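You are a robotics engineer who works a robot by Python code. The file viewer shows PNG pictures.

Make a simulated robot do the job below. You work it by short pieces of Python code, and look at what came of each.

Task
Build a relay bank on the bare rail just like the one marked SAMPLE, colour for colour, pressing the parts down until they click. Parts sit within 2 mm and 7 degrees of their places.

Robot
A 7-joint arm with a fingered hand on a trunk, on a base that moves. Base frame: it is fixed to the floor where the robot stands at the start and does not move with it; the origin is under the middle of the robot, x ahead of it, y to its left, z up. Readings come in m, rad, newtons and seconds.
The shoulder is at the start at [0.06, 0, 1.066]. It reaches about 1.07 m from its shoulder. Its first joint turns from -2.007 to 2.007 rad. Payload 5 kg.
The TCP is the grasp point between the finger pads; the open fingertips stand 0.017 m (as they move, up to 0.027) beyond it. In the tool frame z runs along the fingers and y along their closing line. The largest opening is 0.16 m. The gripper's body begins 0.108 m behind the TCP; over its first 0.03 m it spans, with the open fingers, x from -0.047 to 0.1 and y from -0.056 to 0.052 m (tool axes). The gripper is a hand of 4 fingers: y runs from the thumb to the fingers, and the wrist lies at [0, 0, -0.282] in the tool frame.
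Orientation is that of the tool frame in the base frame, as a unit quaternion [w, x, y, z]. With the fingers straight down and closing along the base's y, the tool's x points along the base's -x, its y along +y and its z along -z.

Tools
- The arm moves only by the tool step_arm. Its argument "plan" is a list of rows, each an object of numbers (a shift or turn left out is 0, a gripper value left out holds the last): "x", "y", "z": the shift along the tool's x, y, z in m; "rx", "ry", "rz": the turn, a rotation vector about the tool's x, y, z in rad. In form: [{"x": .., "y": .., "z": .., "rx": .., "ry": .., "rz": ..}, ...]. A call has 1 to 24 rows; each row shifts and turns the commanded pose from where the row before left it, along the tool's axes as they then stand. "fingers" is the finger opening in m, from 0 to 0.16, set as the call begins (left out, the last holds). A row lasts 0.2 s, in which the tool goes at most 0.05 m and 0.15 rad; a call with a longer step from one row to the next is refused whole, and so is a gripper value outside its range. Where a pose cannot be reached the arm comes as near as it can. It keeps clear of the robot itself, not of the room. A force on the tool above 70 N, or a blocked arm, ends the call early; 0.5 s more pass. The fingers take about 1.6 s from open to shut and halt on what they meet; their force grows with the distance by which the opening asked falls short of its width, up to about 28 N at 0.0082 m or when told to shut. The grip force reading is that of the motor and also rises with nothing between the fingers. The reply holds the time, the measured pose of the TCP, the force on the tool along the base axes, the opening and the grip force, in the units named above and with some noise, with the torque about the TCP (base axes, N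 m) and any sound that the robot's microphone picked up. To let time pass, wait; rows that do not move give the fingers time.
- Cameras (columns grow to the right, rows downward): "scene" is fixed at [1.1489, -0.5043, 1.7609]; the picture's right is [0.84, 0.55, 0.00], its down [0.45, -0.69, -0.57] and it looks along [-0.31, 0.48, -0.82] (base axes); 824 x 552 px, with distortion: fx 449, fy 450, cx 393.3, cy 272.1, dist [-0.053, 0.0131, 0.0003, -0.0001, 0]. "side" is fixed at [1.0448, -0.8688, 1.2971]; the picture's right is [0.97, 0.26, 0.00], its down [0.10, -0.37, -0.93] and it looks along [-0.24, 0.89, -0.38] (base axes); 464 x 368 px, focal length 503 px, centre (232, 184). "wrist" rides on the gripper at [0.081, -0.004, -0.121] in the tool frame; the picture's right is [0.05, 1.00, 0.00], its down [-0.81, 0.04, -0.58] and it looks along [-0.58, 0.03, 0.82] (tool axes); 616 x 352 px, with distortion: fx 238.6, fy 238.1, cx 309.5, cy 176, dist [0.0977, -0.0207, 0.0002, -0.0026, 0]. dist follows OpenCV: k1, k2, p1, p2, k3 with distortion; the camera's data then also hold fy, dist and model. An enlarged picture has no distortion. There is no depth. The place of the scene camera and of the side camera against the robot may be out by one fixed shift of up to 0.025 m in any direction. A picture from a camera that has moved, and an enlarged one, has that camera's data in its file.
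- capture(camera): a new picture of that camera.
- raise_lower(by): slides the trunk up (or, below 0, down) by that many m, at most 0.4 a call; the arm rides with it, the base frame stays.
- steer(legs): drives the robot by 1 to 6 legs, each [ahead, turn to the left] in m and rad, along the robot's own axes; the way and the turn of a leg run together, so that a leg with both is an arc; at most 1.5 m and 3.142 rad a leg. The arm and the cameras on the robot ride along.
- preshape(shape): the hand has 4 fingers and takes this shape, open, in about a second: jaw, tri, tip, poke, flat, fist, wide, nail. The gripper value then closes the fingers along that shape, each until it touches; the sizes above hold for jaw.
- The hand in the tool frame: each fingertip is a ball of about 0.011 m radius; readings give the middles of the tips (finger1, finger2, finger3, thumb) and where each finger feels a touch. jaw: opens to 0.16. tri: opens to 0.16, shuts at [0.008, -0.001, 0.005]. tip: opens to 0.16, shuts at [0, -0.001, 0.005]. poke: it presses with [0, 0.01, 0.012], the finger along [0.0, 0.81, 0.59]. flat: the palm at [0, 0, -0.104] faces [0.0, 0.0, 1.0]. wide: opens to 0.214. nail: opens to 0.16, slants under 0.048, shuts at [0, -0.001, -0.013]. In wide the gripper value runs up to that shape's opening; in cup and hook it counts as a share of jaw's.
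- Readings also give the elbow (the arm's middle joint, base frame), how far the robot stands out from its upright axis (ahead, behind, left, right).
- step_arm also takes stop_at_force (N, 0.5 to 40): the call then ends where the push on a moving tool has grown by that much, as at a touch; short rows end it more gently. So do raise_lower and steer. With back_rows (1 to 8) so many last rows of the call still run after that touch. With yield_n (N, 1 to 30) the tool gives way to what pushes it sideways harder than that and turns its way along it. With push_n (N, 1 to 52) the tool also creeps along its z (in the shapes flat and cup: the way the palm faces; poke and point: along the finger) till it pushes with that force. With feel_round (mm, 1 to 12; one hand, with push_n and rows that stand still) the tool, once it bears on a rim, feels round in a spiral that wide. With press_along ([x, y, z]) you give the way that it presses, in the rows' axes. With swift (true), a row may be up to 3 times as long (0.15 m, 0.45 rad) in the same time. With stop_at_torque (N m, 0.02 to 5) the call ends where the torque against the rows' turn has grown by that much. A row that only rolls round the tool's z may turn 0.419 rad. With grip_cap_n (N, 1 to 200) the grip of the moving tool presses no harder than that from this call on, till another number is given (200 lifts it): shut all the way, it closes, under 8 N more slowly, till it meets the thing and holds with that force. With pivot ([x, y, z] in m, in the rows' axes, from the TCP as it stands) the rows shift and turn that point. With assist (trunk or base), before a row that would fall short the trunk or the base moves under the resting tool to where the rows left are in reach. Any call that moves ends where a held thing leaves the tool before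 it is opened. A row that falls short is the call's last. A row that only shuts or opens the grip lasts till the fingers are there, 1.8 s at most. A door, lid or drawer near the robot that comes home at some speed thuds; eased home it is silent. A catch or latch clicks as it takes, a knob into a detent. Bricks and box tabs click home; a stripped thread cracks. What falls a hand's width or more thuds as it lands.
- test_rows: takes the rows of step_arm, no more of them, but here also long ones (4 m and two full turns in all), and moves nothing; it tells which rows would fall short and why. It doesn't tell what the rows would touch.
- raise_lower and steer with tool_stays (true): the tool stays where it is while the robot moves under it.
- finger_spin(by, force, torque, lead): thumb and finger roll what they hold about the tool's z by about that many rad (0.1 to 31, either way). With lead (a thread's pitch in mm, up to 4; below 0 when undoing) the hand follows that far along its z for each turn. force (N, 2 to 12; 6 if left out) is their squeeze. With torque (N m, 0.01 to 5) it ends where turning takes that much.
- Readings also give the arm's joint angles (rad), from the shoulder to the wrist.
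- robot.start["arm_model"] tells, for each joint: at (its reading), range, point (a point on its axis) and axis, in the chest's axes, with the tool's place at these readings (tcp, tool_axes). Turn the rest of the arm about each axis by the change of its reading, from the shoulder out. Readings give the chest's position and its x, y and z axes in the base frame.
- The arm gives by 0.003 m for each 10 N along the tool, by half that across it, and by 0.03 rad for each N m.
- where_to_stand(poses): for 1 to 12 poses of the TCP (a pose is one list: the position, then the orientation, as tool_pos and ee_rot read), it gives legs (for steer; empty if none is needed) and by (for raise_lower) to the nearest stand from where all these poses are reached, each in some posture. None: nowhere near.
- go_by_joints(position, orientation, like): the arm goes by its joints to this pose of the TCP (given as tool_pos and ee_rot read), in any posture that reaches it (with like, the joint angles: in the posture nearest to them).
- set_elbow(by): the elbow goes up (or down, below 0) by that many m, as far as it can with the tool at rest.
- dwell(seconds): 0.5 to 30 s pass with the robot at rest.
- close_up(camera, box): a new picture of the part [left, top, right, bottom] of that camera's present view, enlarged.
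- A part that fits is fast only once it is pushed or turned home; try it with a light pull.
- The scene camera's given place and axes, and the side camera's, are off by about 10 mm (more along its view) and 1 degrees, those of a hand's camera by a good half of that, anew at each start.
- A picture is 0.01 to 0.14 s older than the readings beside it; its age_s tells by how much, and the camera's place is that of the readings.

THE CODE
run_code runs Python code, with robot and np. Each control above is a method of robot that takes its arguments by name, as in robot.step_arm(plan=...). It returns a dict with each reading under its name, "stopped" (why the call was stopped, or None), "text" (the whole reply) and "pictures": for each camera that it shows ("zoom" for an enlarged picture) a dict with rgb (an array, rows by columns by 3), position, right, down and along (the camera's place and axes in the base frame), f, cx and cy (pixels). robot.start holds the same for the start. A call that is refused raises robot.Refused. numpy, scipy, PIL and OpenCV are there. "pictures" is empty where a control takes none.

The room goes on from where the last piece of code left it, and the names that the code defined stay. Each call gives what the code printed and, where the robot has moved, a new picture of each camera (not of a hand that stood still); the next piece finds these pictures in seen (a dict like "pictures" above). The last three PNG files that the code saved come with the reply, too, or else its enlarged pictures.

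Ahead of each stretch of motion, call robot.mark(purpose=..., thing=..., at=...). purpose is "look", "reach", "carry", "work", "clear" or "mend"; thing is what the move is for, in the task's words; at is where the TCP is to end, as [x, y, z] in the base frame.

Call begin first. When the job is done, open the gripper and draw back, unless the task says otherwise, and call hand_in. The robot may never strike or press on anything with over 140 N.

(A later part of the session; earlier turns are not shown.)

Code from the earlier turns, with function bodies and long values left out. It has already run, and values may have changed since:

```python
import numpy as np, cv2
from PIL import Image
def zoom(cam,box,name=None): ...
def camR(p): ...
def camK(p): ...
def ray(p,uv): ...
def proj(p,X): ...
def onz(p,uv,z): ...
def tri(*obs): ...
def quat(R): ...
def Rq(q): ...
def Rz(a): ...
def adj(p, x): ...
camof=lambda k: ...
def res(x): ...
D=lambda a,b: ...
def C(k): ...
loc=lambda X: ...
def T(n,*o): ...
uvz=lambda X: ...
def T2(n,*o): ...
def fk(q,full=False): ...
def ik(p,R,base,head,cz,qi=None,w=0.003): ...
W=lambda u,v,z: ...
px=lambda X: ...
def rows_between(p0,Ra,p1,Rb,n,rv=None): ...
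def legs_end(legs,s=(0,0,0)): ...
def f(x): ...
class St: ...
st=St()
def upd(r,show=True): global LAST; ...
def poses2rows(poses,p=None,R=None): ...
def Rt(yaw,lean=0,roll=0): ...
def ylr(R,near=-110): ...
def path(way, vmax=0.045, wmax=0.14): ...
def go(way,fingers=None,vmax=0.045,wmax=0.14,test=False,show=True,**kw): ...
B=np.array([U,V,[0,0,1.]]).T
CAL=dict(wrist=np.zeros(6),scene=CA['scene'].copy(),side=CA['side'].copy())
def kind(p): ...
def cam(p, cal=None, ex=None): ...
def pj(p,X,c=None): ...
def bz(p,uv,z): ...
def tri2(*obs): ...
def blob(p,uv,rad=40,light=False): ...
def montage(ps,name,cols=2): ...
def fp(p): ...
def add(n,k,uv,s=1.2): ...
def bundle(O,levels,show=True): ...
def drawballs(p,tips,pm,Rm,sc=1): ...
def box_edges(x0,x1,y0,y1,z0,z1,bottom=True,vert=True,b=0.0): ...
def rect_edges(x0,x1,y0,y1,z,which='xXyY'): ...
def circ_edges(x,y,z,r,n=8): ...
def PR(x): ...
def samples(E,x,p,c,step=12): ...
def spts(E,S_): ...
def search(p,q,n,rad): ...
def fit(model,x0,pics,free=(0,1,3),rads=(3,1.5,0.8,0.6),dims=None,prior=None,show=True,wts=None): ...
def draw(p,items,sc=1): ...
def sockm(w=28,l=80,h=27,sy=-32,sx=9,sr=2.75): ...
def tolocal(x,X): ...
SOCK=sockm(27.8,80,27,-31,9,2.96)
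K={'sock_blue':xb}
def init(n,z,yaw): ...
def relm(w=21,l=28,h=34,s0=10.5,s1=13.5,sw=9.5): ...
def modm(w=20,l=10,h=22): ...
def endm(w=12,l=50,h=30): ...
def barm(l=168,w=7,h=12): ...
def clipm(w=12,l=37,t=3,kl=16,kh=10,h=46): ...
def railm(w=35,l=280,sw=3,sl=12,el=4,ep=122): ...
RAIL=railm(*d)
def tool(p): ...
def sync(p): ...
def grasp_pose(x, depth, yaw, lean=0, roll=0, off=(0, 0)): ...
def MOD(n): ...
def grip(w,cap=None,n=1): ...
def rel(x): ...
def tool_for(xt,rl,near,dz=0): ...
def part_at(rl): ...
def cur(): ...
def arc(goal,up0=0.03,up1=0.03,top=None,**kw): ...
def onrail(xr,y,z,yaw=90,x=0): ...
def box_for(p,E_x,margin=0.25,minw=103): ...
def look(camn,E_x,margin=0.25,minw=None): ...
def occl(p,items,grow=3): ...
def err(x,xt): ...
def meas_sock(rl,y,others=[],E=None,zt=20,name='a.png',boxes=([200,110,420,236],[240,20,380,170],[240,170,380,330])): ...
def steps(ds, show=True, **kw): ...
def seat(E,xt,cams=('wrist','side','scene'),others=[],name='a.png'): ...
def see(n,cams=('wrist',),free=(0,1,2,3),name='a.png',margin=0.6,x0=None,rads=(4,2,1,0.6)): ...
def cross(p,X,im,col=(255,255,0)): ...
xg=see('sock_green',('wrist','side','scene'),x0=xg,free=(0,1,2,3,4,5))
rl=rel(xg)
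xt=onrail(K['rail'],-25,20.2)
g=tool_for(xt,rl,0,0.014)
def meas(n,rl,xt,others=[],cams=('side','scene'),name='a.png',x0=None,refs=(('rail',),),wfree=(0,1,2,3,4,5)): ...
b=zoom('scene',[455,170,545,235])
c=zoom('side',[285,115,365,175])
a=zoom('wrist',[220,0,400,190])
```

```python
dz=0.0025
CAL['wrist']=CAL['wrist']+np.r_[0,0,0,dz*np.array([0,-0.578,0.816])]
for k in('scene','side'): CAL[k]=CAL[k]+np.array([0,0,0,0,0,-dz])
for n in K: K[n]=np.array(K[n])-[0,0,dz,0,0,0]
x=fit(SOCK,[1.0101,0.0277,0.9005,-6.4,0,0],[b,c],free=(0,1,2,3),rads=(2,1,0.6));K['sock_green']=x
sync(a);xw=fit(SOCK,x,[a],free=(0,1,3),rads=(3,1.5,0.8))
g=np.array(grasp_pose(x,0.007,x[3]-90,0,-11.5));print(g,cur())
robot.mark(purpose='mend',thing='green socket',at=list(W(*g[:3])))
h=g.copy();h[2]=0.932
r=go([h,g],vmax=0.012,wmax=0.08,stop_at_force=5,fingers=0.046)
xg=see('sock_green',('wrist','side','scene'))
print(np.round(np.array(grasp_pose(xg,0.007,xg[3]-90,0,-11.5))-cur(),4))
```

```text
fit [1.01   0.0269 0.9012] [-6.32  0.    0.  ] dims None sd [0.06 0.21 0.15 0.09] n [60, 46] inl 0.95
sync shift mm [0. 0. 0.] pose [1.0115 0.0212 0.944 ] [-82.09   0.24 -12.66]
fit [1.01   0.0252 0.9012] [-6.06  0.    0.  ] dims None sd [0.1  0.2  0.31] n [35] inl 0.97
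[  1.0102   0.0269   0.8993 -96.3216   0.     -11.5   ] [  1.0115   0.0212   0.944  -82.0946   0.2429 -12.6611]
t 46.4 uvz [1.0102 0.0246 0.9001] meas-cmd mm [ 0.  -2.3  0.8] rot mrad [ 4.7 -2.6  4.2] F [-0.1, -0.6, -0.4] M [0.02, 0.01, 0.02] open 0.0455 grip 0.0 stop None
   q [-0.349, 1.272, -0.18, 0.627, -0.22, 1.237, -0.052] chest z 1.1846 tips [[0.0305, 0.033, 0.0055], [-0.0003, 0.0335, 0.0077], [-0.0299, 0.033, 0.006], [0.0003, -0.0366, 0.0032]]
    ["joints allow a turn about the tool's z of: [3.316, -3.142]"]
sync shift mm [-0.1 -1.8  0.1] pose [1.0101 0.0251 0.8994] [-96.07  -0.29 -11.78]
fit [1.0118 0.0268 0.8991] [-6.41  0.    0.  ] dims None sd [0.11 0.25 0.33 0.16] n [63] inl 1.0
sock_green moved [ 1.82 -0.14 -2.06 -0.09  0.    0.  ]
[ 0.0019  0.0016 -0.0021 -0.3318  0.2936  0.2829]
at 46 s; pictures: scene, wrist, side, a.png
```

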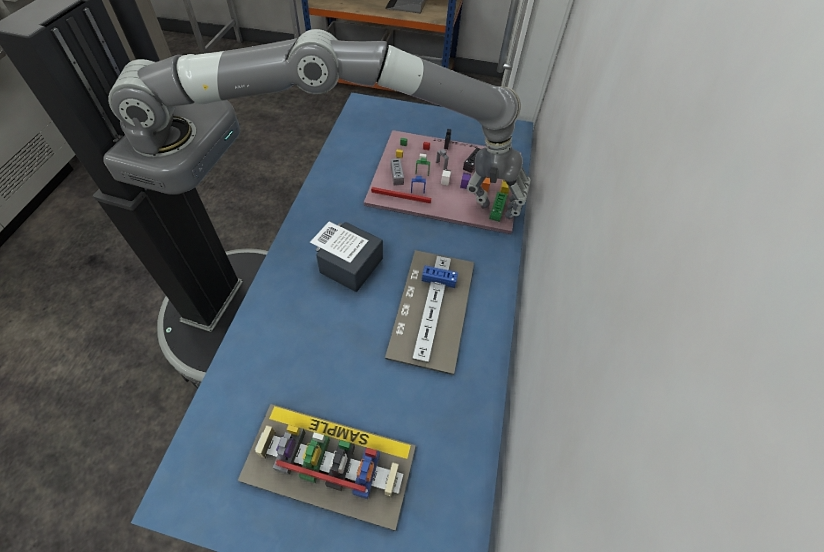

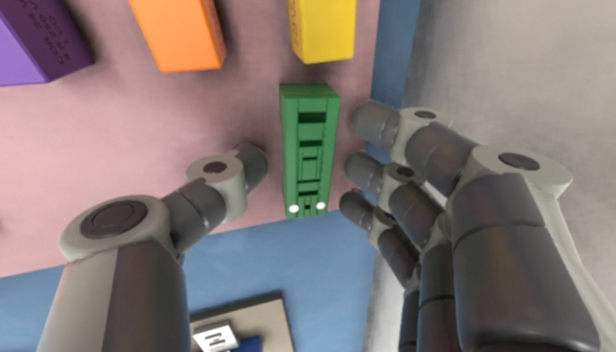

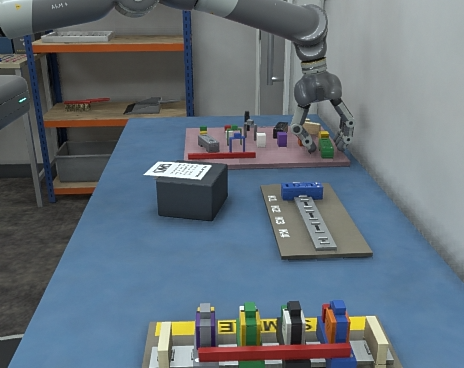

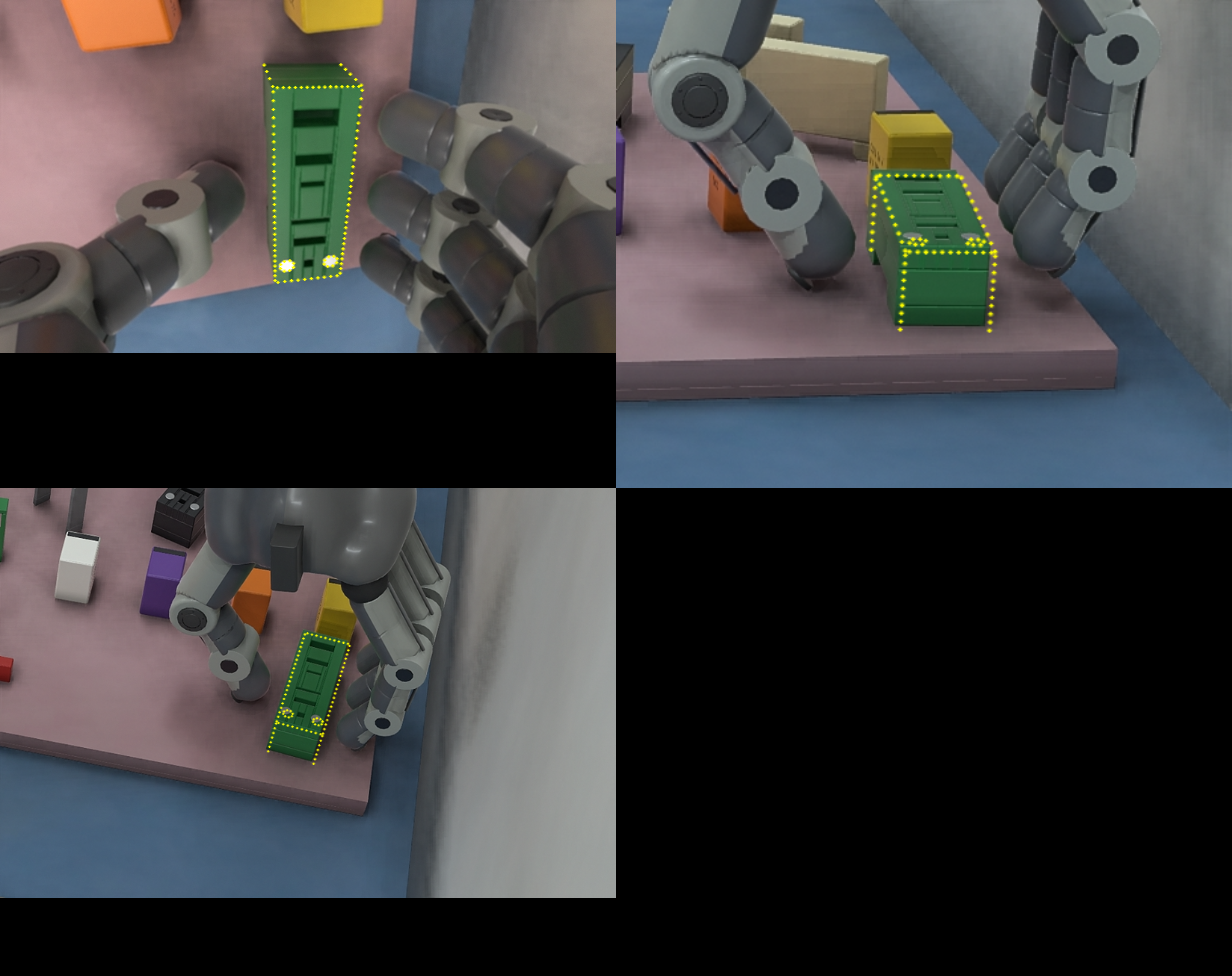

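```python
ps=zoom('side',[295,122,365,172]);pw=zoom('wrist',[225,85,405,235])
xf=fit(SOCK,K['sock_green'],[ps],free=(0,2),rads=(2,1,0.6))
xw=xg
sh=B@(K['sock_green'][:3]-xw[:3])
tips=[[0.03,0.033,0.006],[0,0.0335,0.006],[-0.03,0.033,0.006],[0,-0.0353,0.004]]
i1=drawballs(ps,tips,st.p+sh,st.R);i2=drawballs(pw,tips,st.p,st.R)
Image.fromarray(cv2.resize(i1,None,fx=2.4,fy=2.4,interpolation=cv2.INTER_CUBIC)).save('a.png');Image.fromarray(cv2.resize(i2,None,fx=2,fy=2,interpolation=cv2.INTER_CUBIC)).save('b.png')
```

```text
fit [1.0101 0.0269 0.9012] [-6.32  0.    0.  ] dims None sd [0.08 0.09] n [49] inl 0.96
at 46 s; pictures: a.png, b.png
```

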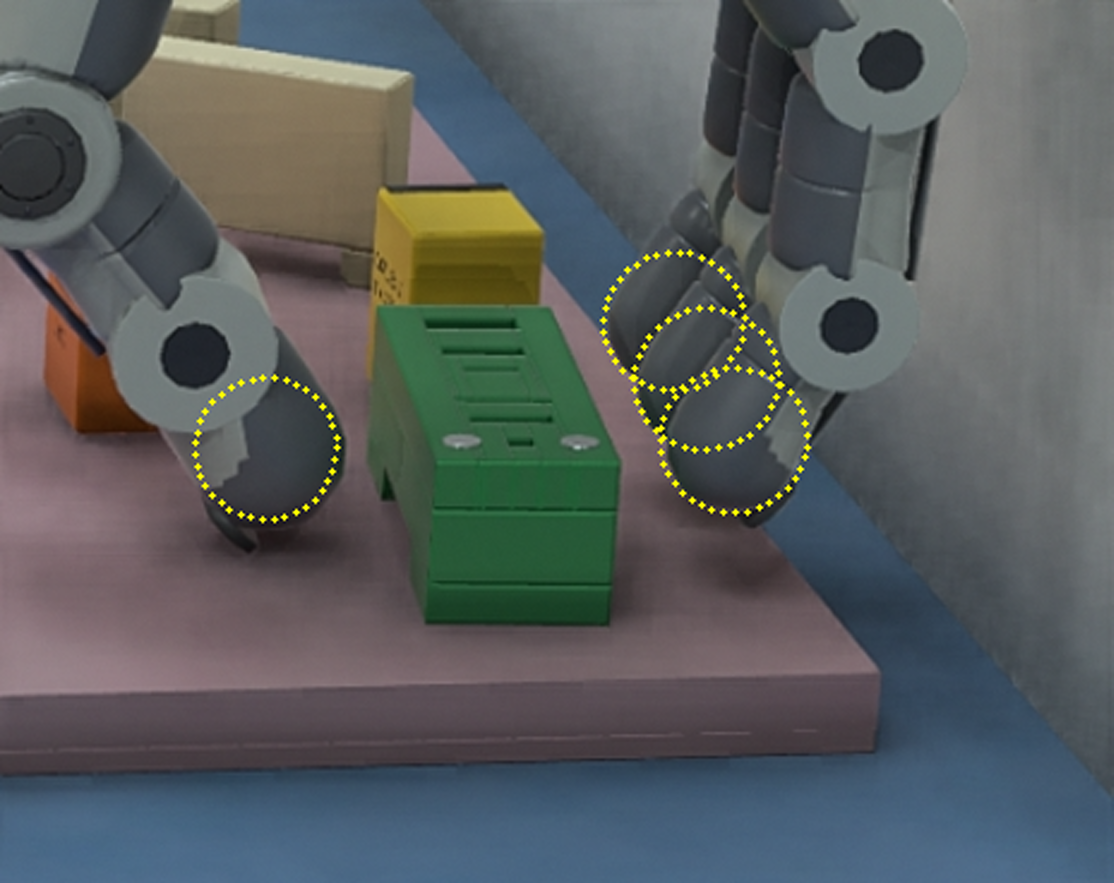

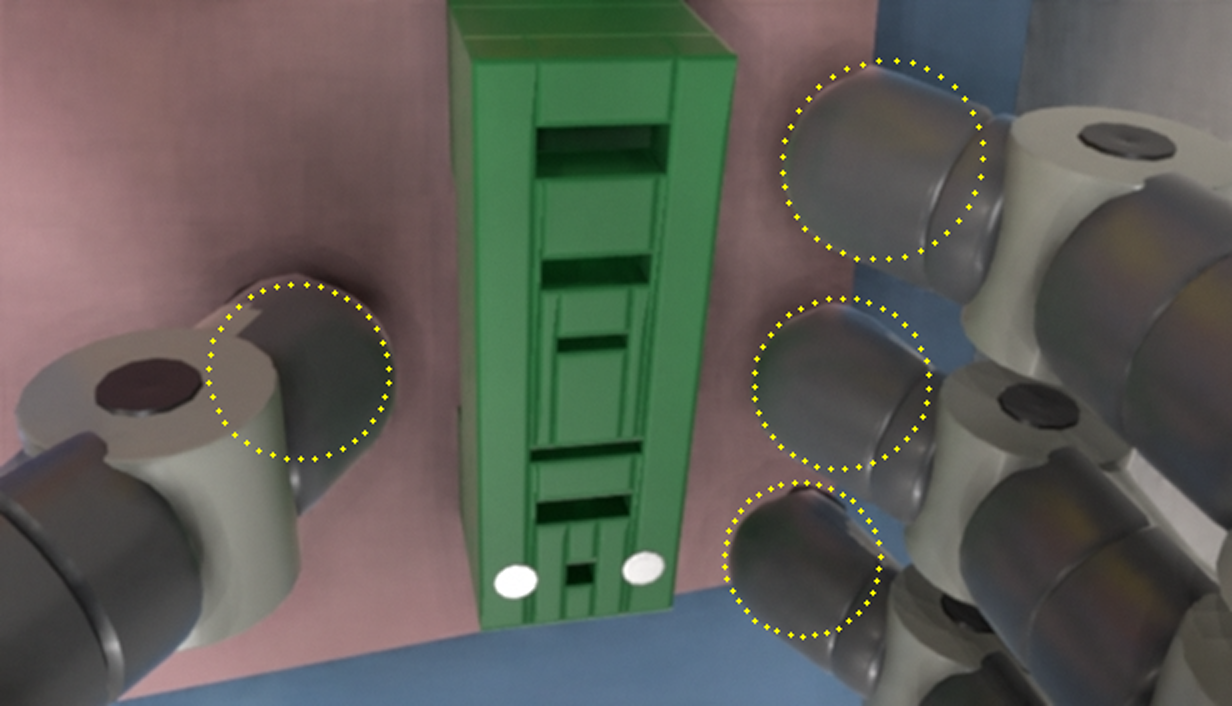

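```python
r=steps([(1.5,1.5,-2.0),(0,0,0),(0,0,0)],fingers=0.015,grip_cap_n=18)
xg=see('sock_green',('wrist','side','scene'),x0=xg,free=(0,1,2,3,4,5));rl=rel(xg);print(rl)
```

```text
t 47.4 uvz [1.0119 0.0258 0.8975] meas-cmd mm [ 0.3 -0.8  0.1] rot mrad [-1.4  1.  -0.1] F [-0.1, -0.2, 0.0] M [0.03, 0.05, 0.02] open 0.0244 grip 18.2 stop None
   q [-0.349, 1.286, -0.18, 0.606, -0.222, 1.248, -0.052] chest z 1.1845 tips [[0.0298, 0.0219, 0.0063], [-0.0002, 0.022, 0.0064], [-0.0302, 0.0218, 0.006], [-0.0001, -0.0248, 0.0045]]
    ['mean force: [-0.2, 0.04, 0.89]', 'touch: [[0.0305, 0.0128, 0.0045], [0.0011, 0.0136, 0.0051], [-0.0302, 0.0132, 0.0045], [0.0005, -0.0155, 0.0061]]', "joints allow a turn about the tool's z of: [3.316, -3.142]"]
sync shift mm [-1.7 -0.2  0.3] pose [1.0099 0.0264 0.8977] [-96.11  -0.18 -11.79]
fit [1.0093 0.0262 0.9005] [-5.78  0.29 -1.53] dims None sd [0.13 0.34 0.56 0.21 0.51 0.67] n [63] inl 0.87
sock_green moved [-2.49 -0.56  1.37  0.62  0.29 -1.53]
(array([-0.0002, -0.    , -0.0028]), array([[ 0.0056,  1.    , -0.0047],
       [ 0.9839, -0.0047,  0.1789],
       [ 0.1788, -0.0057, -0.9839]]))
at 47 s; pictures: scene, wrist, side, a.png
```

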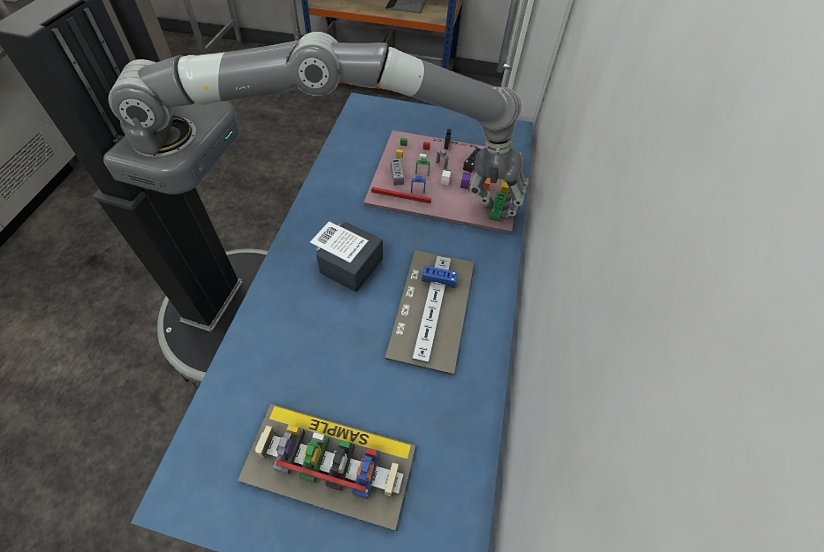

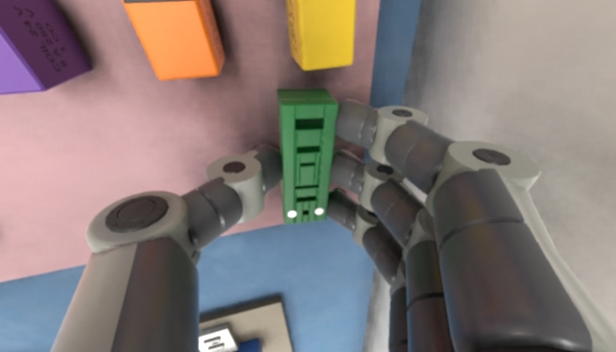

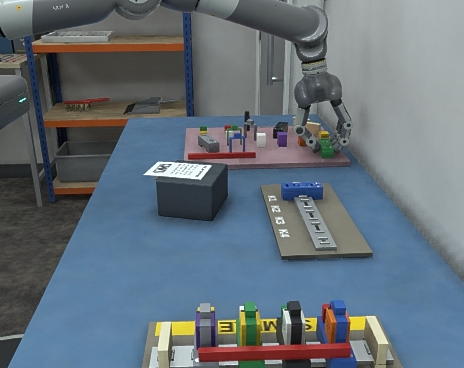

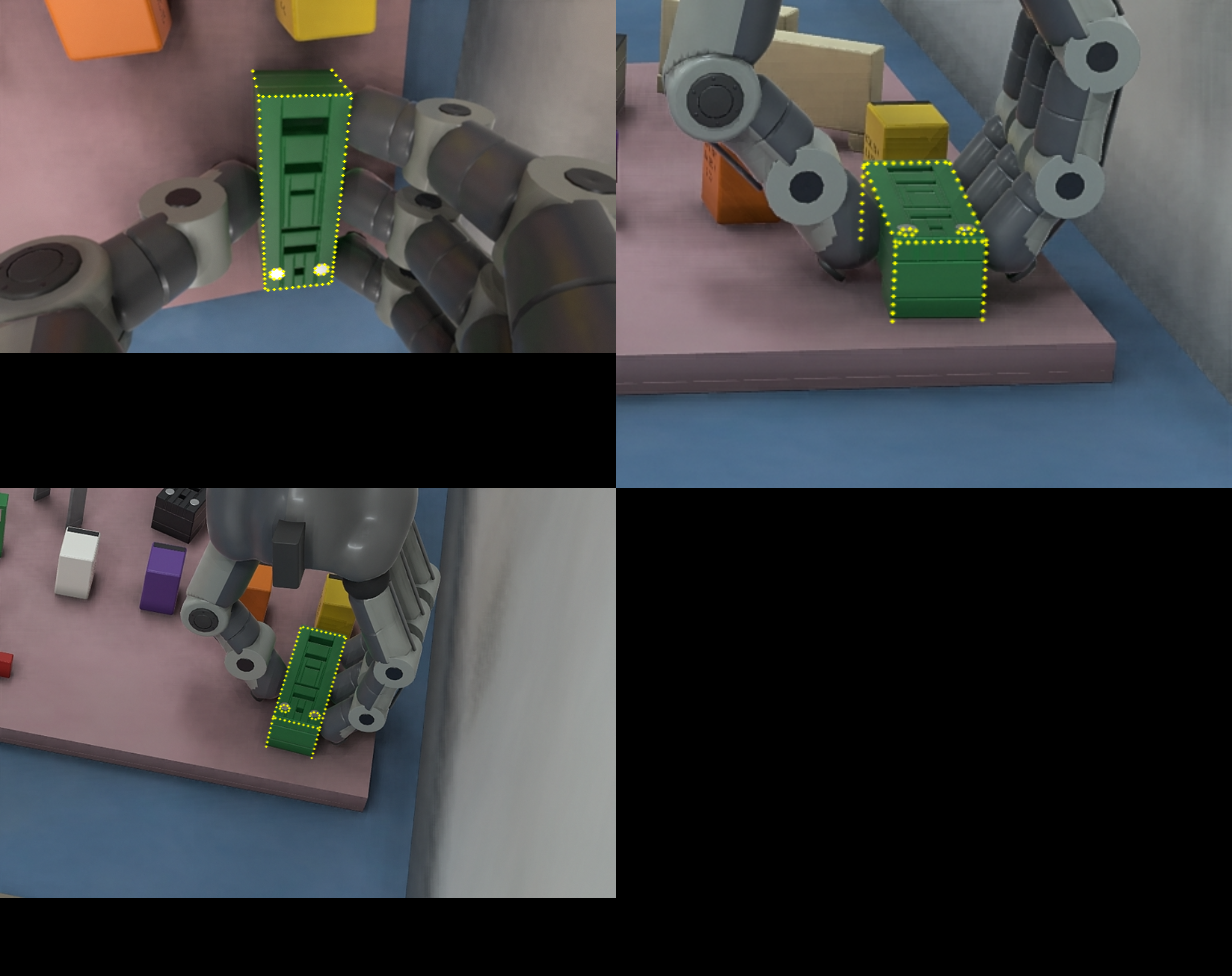

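```python
xt=onrail(K['rail'],-25,20.2)
g=tool_for(xt,rl,0,0.018);print(g)
robot.mark(purpose='carry',thing='green socket',at=list(W(*tool_for(xt,rl,0)[:3])))
r=arc(g,0.035,0.025,top=0.96,vmax=0.035)
if not r['stopped']: x,x2=meas('sock_green',rl,xt)
```

```text
[  0.8973  -0.3328   0.9137  -0.5931   0.2711 -10.3043]
t 50.9 uvz [ 0.8996 -0.3315  0.9135] meas-cmd mm [ 2.3  1.3 -0.2] rot mrad [-0.4  2.2 -2.8] F [0.1, -0.1, -0.2] M [0.01, 0.0, 0.05] open 0.0244 grip 17.8 stop None
   q [0.377, 1.122, 0.258, 0.901, -0.466, 1.403, -2.265] chest z 1.1846 tips [[0.0298, 0.0219, 0.0063], [0.0003, 0.0211, 0.0058], [-0.0302, 0.0218, 0.006], [-0.0001, -0.0248, 0.0045]]
    ['touch: [[0.0295, 0.0135, 0.0045], [-0.0002, 0.0129, 0.0052], [-0.0297, 0.0124, 0.0046], [-0.0004, -0.0157, 0.006]]', "joints allow a turn about the tool's z of: [5.934, -0.873]"]
sync shift mm [ 0.3  1.6 -0.4] pose [ 0.8976 -0.3312  0.9133] [ -0.78   0.25 -10.25]
fit [ 0.8972 -0.3319  0.9171] [89.49  0.45  0.43] dims None sd [0.25 0.12 0.45 0.15 0.66 0.39] n [72] inl 0.93
in hand shift mm [ 0.63  0.01 -1.07] err wrist(raw) [-0.38  1.45 18.62 -0.24  0.45  0.43]
fit [ 0.8982 -0.3309  0.9176] [89.22  0.6  -0.78] dims None sd [0.07 0.23 0.15 0.31 0.34 0.22] n [54, 38] inl 0.95
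err fixed [ 0.67  2.37 19.08 -0.51  0.6  -0.78]
at 51 s; pictures: scene, wrist, side, a.png
```

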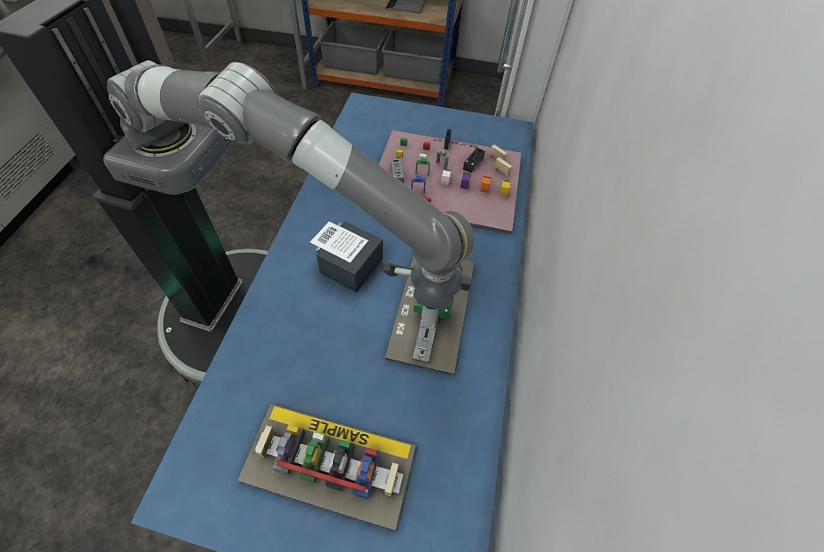

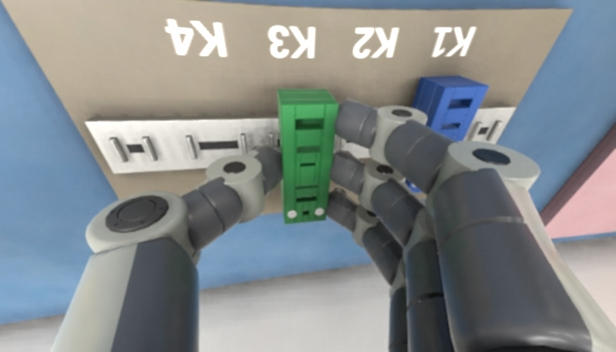

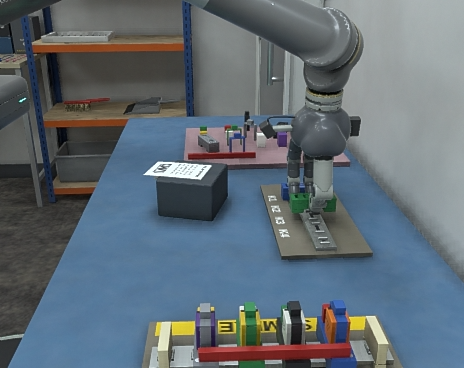

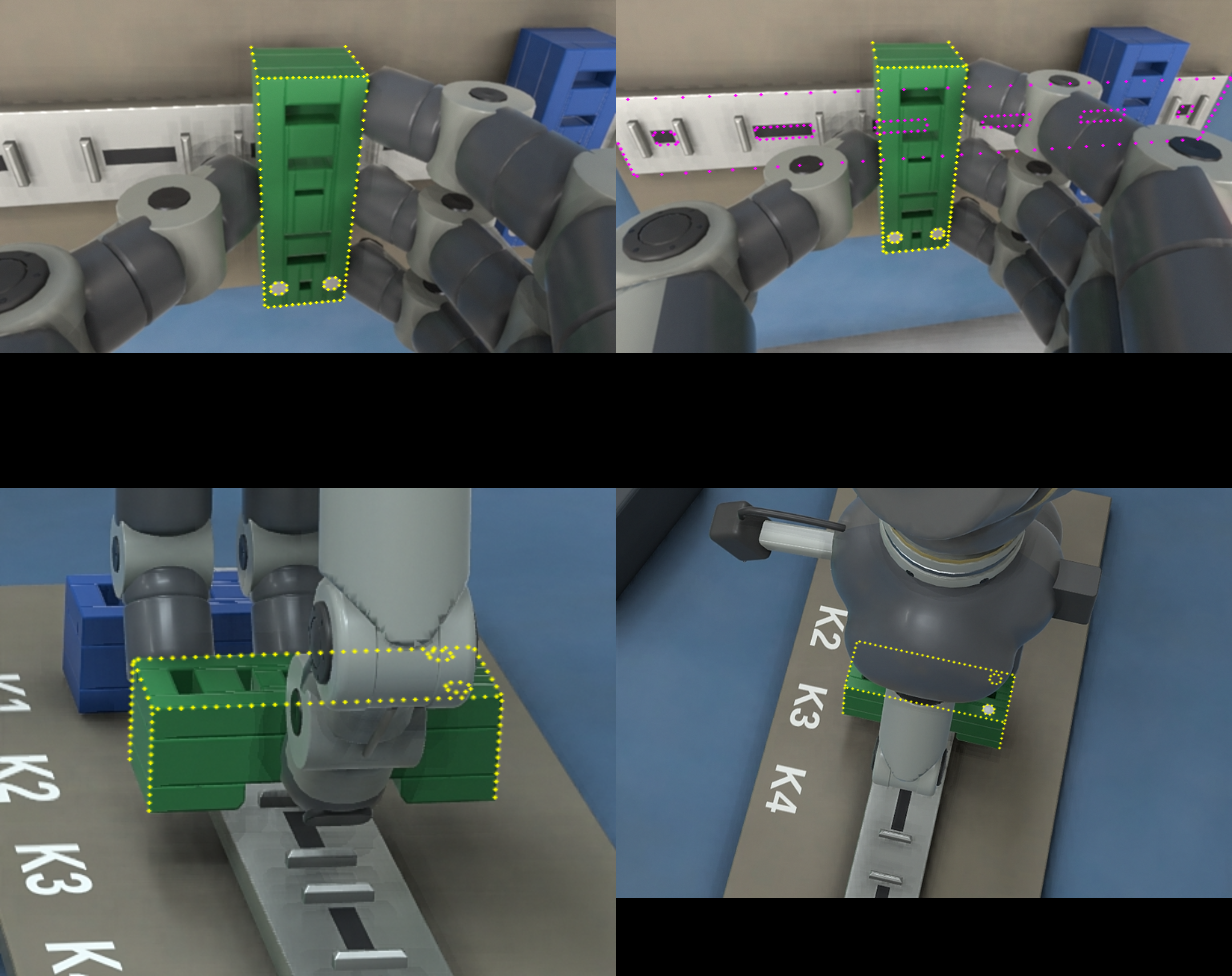

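```python
def railfit(boxes,occ,name=None):
    ps=[zoom('wrist',b) for b in boxes];k=K['rail']
    xr=fit(RAIL,k,[occl(q,occ) for q in ps],free=(0,1,2,3,4,5),rads=(3.5,2,1,0.6),prior={0:(k[0],0.002),1:(k[1],0.002),2:(k[2],0.001),3:(k[3],0.25),4:(0,0.2),5:(0,0.2)})
    if name: montage([draw(q,[(RAIL,xr)]) for q in ps],name)
    return xr
xr=railfit([[75,100,290,200],[440,80,540,150]],[(SOCK,x)],'b.png');print('wrist',err(x,onrail(xr,-25,20.2)))
e=(err(x,onrail(xr,-25,20.2))+err(x2,xt))/2;print(e)
r=steps([(-e[0]/2,-e[1]/2,-3),(-e[0]/2,-e[1]/2,-3.5),(0,0,-3),(0,0,0),(0,0,0)],stop_at_force=4)
rl=rel_=rl;x,x2=meas('sock_green',rl,xt)
xr=railfit([[75,100,290,200],[440,80,540,150]],[(SOCK,x)],'b.png');print('wrist',err(x,onrail(xr,-25,20.2)))
```

```text
fit [ 0.8972 -0.3093  0.8772] [-0.25 -0.03 -0.18] dims None sd [0.05 0.1  0.05 0.03 0.05 0.17] n [63, 37] inl 0.84
wrist [ 0.11  2.44 19.74 -0.26  0.45  0.43]
[ 0.39   2.405 19.41  -0.385  0.525 -0.175]
t 52.0 uvz [ 0.8977 -0.3359  0.9042] meas-cmd mm [ 0.5 -2.3  0.4] rot mrad [ 0.5  2.2 -1.7] F [0.0, -0.4, -0.9] M [0.0, -0.02, 0.01] open 0.0244 grip 17.5 stop None
   q [0.382, 1.134, 0.258, 0.902, -0.463, 1.388, -2.265] chest z 1.1846 tips [[0.0298, 0.0219, 0.0063], [0.0003, 0.0211, 0.0058], [-0.0302, 0.0218, 0.006], [-0.0001, -0.0248, 0.0045]]
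    ['mean force: [0.06, -0.1, -0.7]', 'touch: [[0.0301, 0.0143, 0.004], [0.0001, 0.0125, 0.0053], [-0.029, 0.0127, 0.0045], [0.0, -0.0149, 0.0061]]', "joints allow a turn about the tool's z of: [5.934, -0.873]"]
sync shift mm [-0.9 -0.6  0.5] pose [ 0.8963 -0.3342  0.9043] [ -0.91   0.22 -10.18]
fit [ 0.8959 -0.3349  0.9081] [89.36  0.44  0.48] dims None sd [0.25 0.12 0.44 0.15 0.66 0.39] n [71] inl 0.93
in hand shift mm [ 0.61  0.03 -1.05] err wrist(raw) [-1.62 -1.57  9.63 -0.37  0.44  0.48]
fit [ 0.8967 -0.3345  0.908 ] [89.19  0.65 -1.08] dims None sd [0.08 0.22 0.15 0.27 0.34 0.21] n [62, 38] inl 0.89
err fixed [-0.83 -1.17  9.55 -0.54  0.65 -1.08]
fit [ 0.8974 -0.3089  0.8778] [-0.29 -0.06 -0.1 ] dims None sd [0.05 0.12 0.06 0.04 0.06 0.15] n [58, 39] inl 0.89
wrist [-1.29 -1.   10.11 -0.35  0.44  0.48]
at 52 s; pictures: scene, wrist, side, a.png, b.png
```

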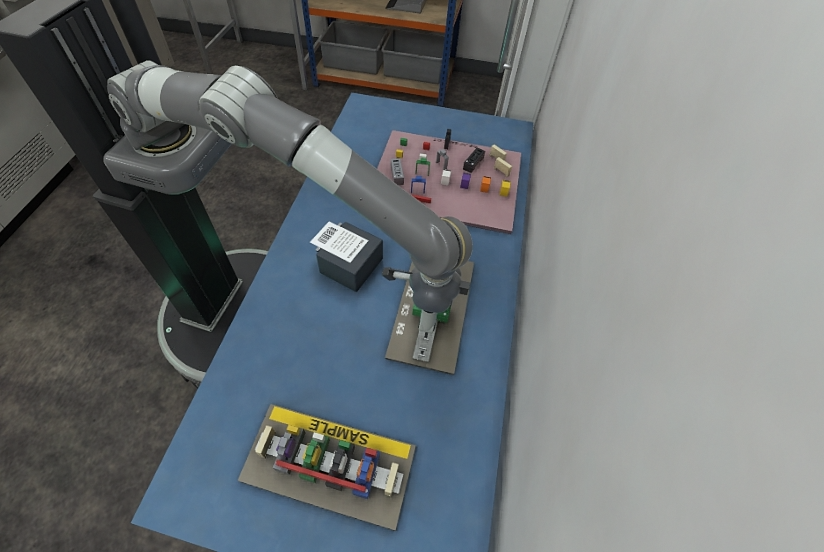

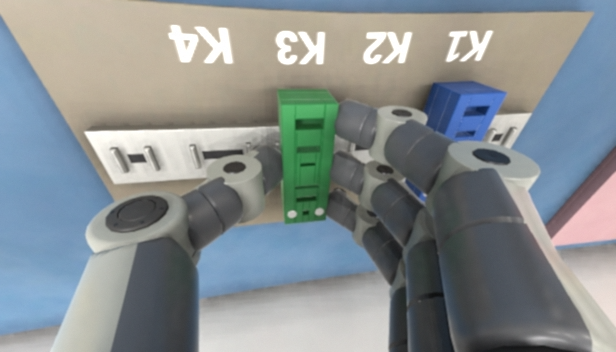

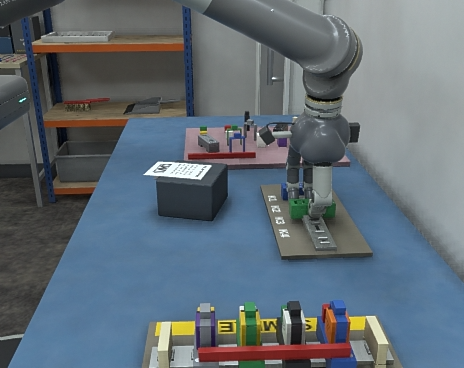

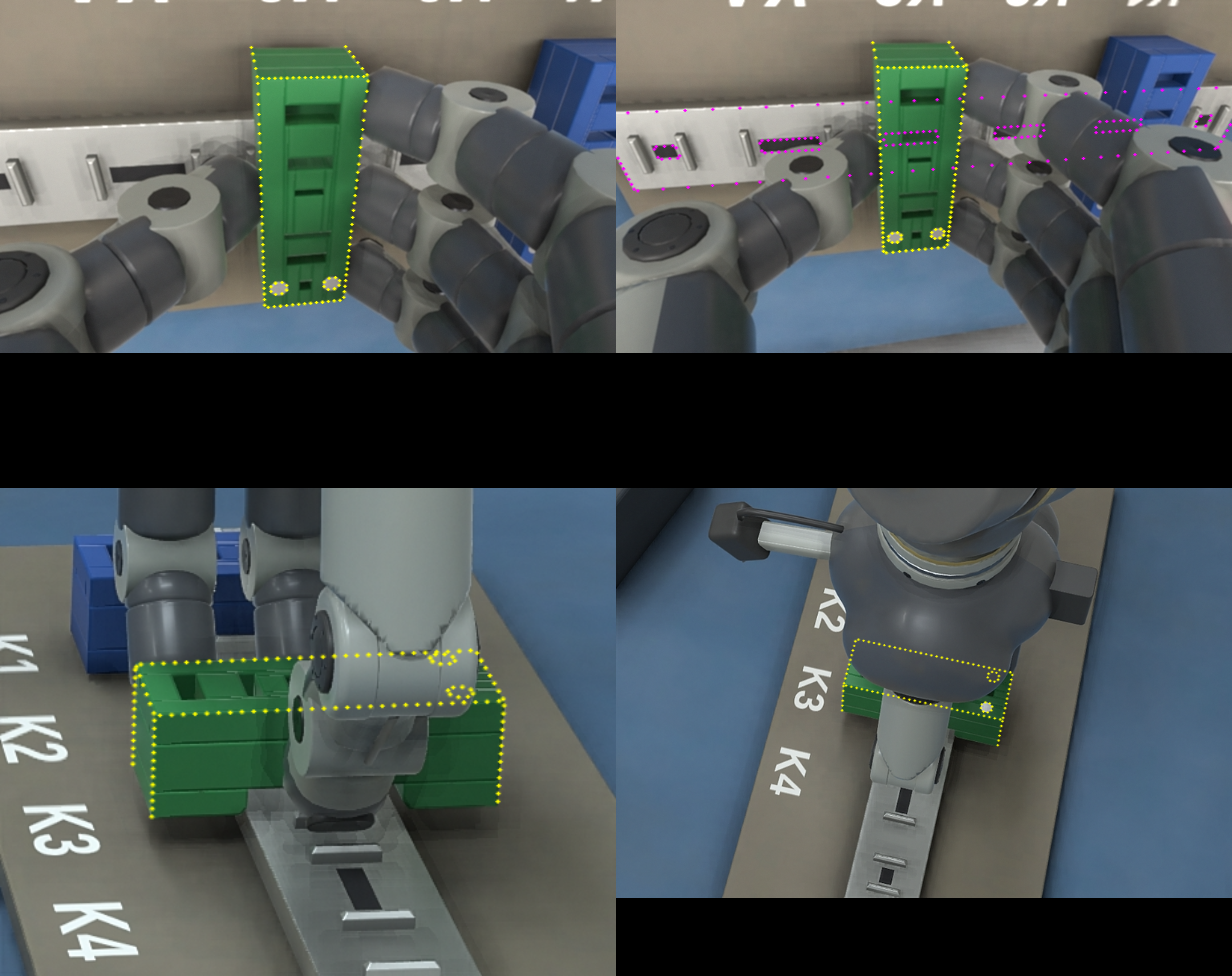

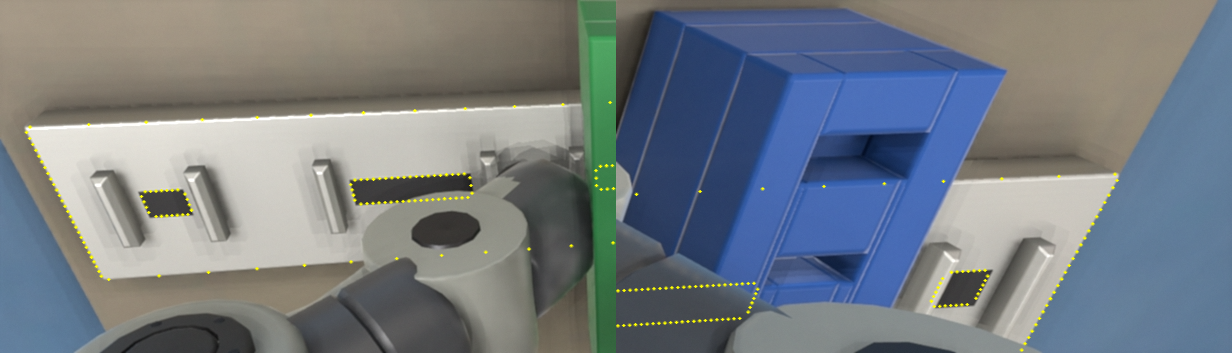

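```python
r=steps([(1.0,1.1,-0.5),(0,0,-1.0),(0,0,-1),(0,0,-1),(0,0,-1),(0,0,-1),(0,0,-0.7),(0,0,0),(0,0,0)],stop_at_force=4)
x,x2=meas('sock_green',rl,xt)
xr=railfit([[75,100,290,200],[440,80,540,150]],[(SOCK,x)]);print('wrist',err(x,onrail(xr,-25,20.2)))
```

```text
t 53.9 uvz [ 0.8995 -0.3352  0.8994] meas-cmd mm [ 2.2 -2.1  1.3] rot mrad [ 0.6 -2.3  2.5] F [-1.0, -1.1, 1.1] M [-0.01, 0.0, 0.01] open 0.0244 grip 17.7 stop stopped in row 7: the force on the tool changed by as much as was asked; the commanded pose now lies on the row's line, as far along as the tool got
   q [0.379, 1.141, 0.258, 0.899, -0.463, 1.384, -2.264] chest z 1.1845 tips [[0.0298, 0.0215, 0.0056], [0.0003, 0.0211, 0.0058], [-0.0302, 0.0218, 0.006], [-0.0001, -0.0248, 0.0045]]
    ['touch: [[0.0306, 0.013, 0.0042], [0.0, 0.0131, 0.0051], [-0.0304, 0.0139, 0.0047], [0.0006, -0.0162, 0.0047]]', "joints allow a turn about the tool's z of: [5.934, -0.873]", "stopped in row 7: the force on the tool changed by as much as was asked; the commanded pose now lies on the row's line, as far along as the tool got"]
sync shift mm [-2.4  2.3  1.9] pose [ 0.8971 -0.3329  0.9013] [ -0.73   0.16 -10.36]
fit [ 0.8967 -0.3337  0.9053] [89.91  0.85  1.01] dims None sd [0.25 0.12 0.44 0.15 0.66 0.37] n [71] inl 0.94
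in hand shift mm [ 0.61 -0.05 -1.28] err wrist(raw) [-0.83 -0.36  6.84  0.18  0.85  1.01]
fit [ 0.8975 -0.3339  0.9048] [89.56  0.83 -0.48] dims None sd [0.07 0.23 0.16 0.31 0.35 0.22] n [60, 35] inl 0.91
err fixed [-0.03 -0.55  6.31 -0.17  0.83 -0.48]
fit [ 0.8973 -0.3081  0.8785] [-0.21  0.09 -0.  ] dims None sd [0.05 0.17 0.07 0.04 0.08 0.13] n [59, 43] inl 0.86
wrist [-0.47 -0.52  6.73  0.13  0.85  1.01]
at 54 s; pictures: scene, wrist, side, a.png
```

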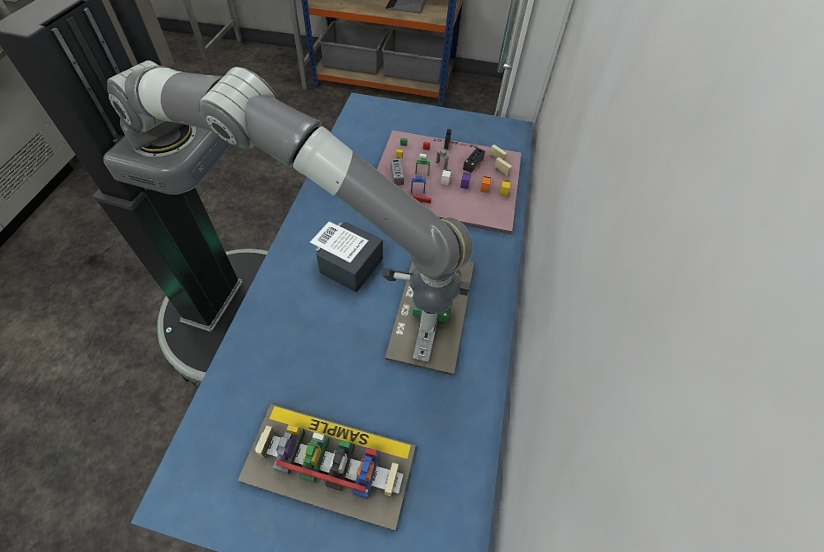

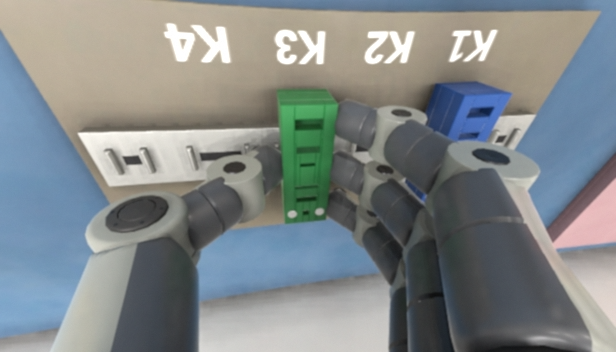

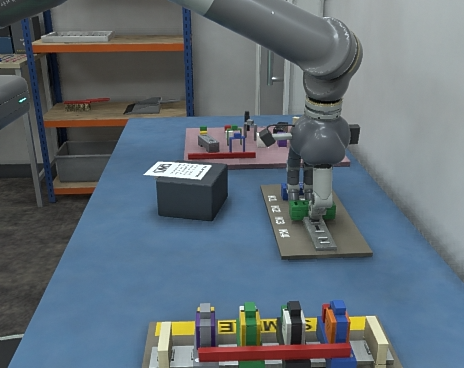

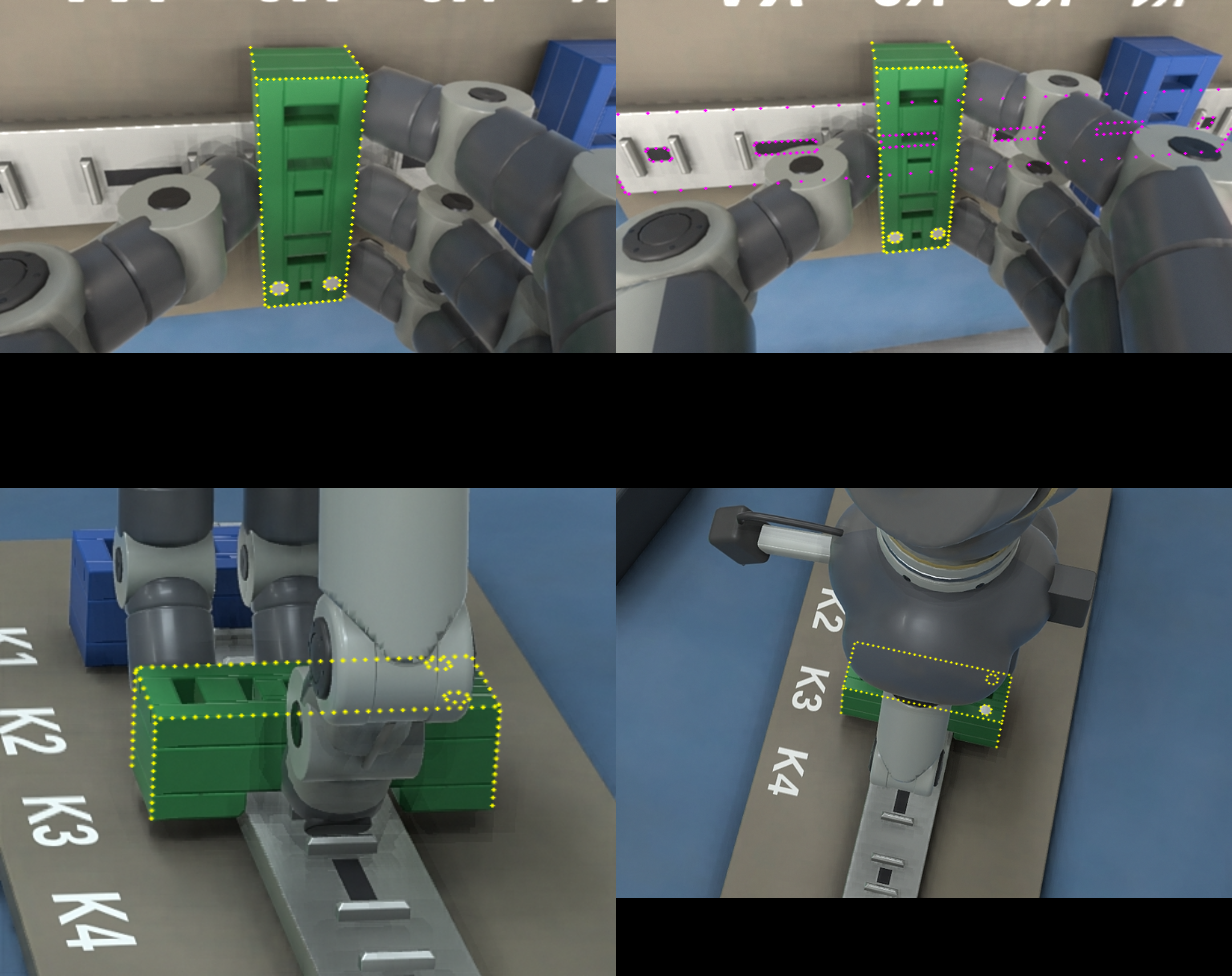

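```python
robot.mark(purpose='work',thing='green socket',at=list(W(xt[0],xt[1],xt[2]+0.016)))
r=steps([(0,0.2,0.3),(0,0,0),(0,0,0)],fingers=0.034)
a=cur();a1=a.copy();a1[2]+=0.012;a1[1]-=0.0005
h=np.array(grasp_pose(xt,-0.0036-0.019,xt[3]-90,0,-3));print(a,h)
r=go([a1,h],vmax=0.012,wmax=0.05)
xg=seat(SOCK,xt+[0,0,0.0036,0,0,0])
```

```text
t 55.6 uvz [ 0.8996 -0.3349  0.8999] meas-cmd mm [ 2.5 -2.2 -1.7] rot mrad [-2.  -4.3 -0.7] F [0.0, 0.9, 0.3] M [-0.04, 0.01, 0.0] open 0.0338 grip 0.0 stop None
   q [0.379, 1.14, 0.258, 0.899, -0.463, 1.384, -2.262] chest z 1.1846 tips [[0.0298, 0.026, 0.0057], [-0.0007, 0.0259, 0.0069], [-0.0306, 0.0255, 0.0064], [0.0003, -0.029, 0.003]]
    ['mean force: [0.01, 0.44, 1.17]', 'touch: [-, -, -, [0.0008, -0.0373, 0.0135]]', "joints allow a turn about the tool's z of: [5.934, -0.873]"]
[  0.8971  -0.3327   0.9016  -0.73     0.158  -10.3577] [ 0.8976 -0.3324  0.9262 -0.2696  0.     -3.    ]
t 56.9 uvz [ 0.8978 -0.333   0.9262] meas-cmd mm [ 0.2 -0.6  0. ] rot mrad [ 2.7 -2.1 -1.3] F [0.3, 0.1, 0.1] M [0.0, -0.01, 0.0] open 0.0333 grip 0.1 stop None
   q [0.316, 1.061, 0.204, 0.967, -0.52, 1.344, -2.176] chest z 1.1846 tips [[0.0303, 0.0271, 0.0062], [0.0002, 0.0268, 0.0074], [-0.0302, 0.0275, 0.0073], [0.0003, -0.0298, 0.0046]]
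    ["joints allow a turn about the tool's z of: [5.934, -0.873]"]
sync shift mm [ 0.4  0.7 -0.5] pose [ 0.898  -0.3317  0.9257] [-0.17  0.16 -3.03]
fit [ 0.8974 -0.3326  0.9045] [89.88  1.04  0.82] dims None sd [0.18 0.04 0.32 0.08 0.63 0.35] n [70] inl 0.99
fit [ 0.8977 -0.3324  0.9022] [89.55 -4.32 -0.12] dims None sd [0.07 0.25 0.18 0.33 0.44 0.19] n [60, 42] inl 0.8
seat err fixed [ 0.12  0.86  0.13 -0.18 -4.32 -0.12]
at 57 s; pictures: scene, wrist, side, a.png
```

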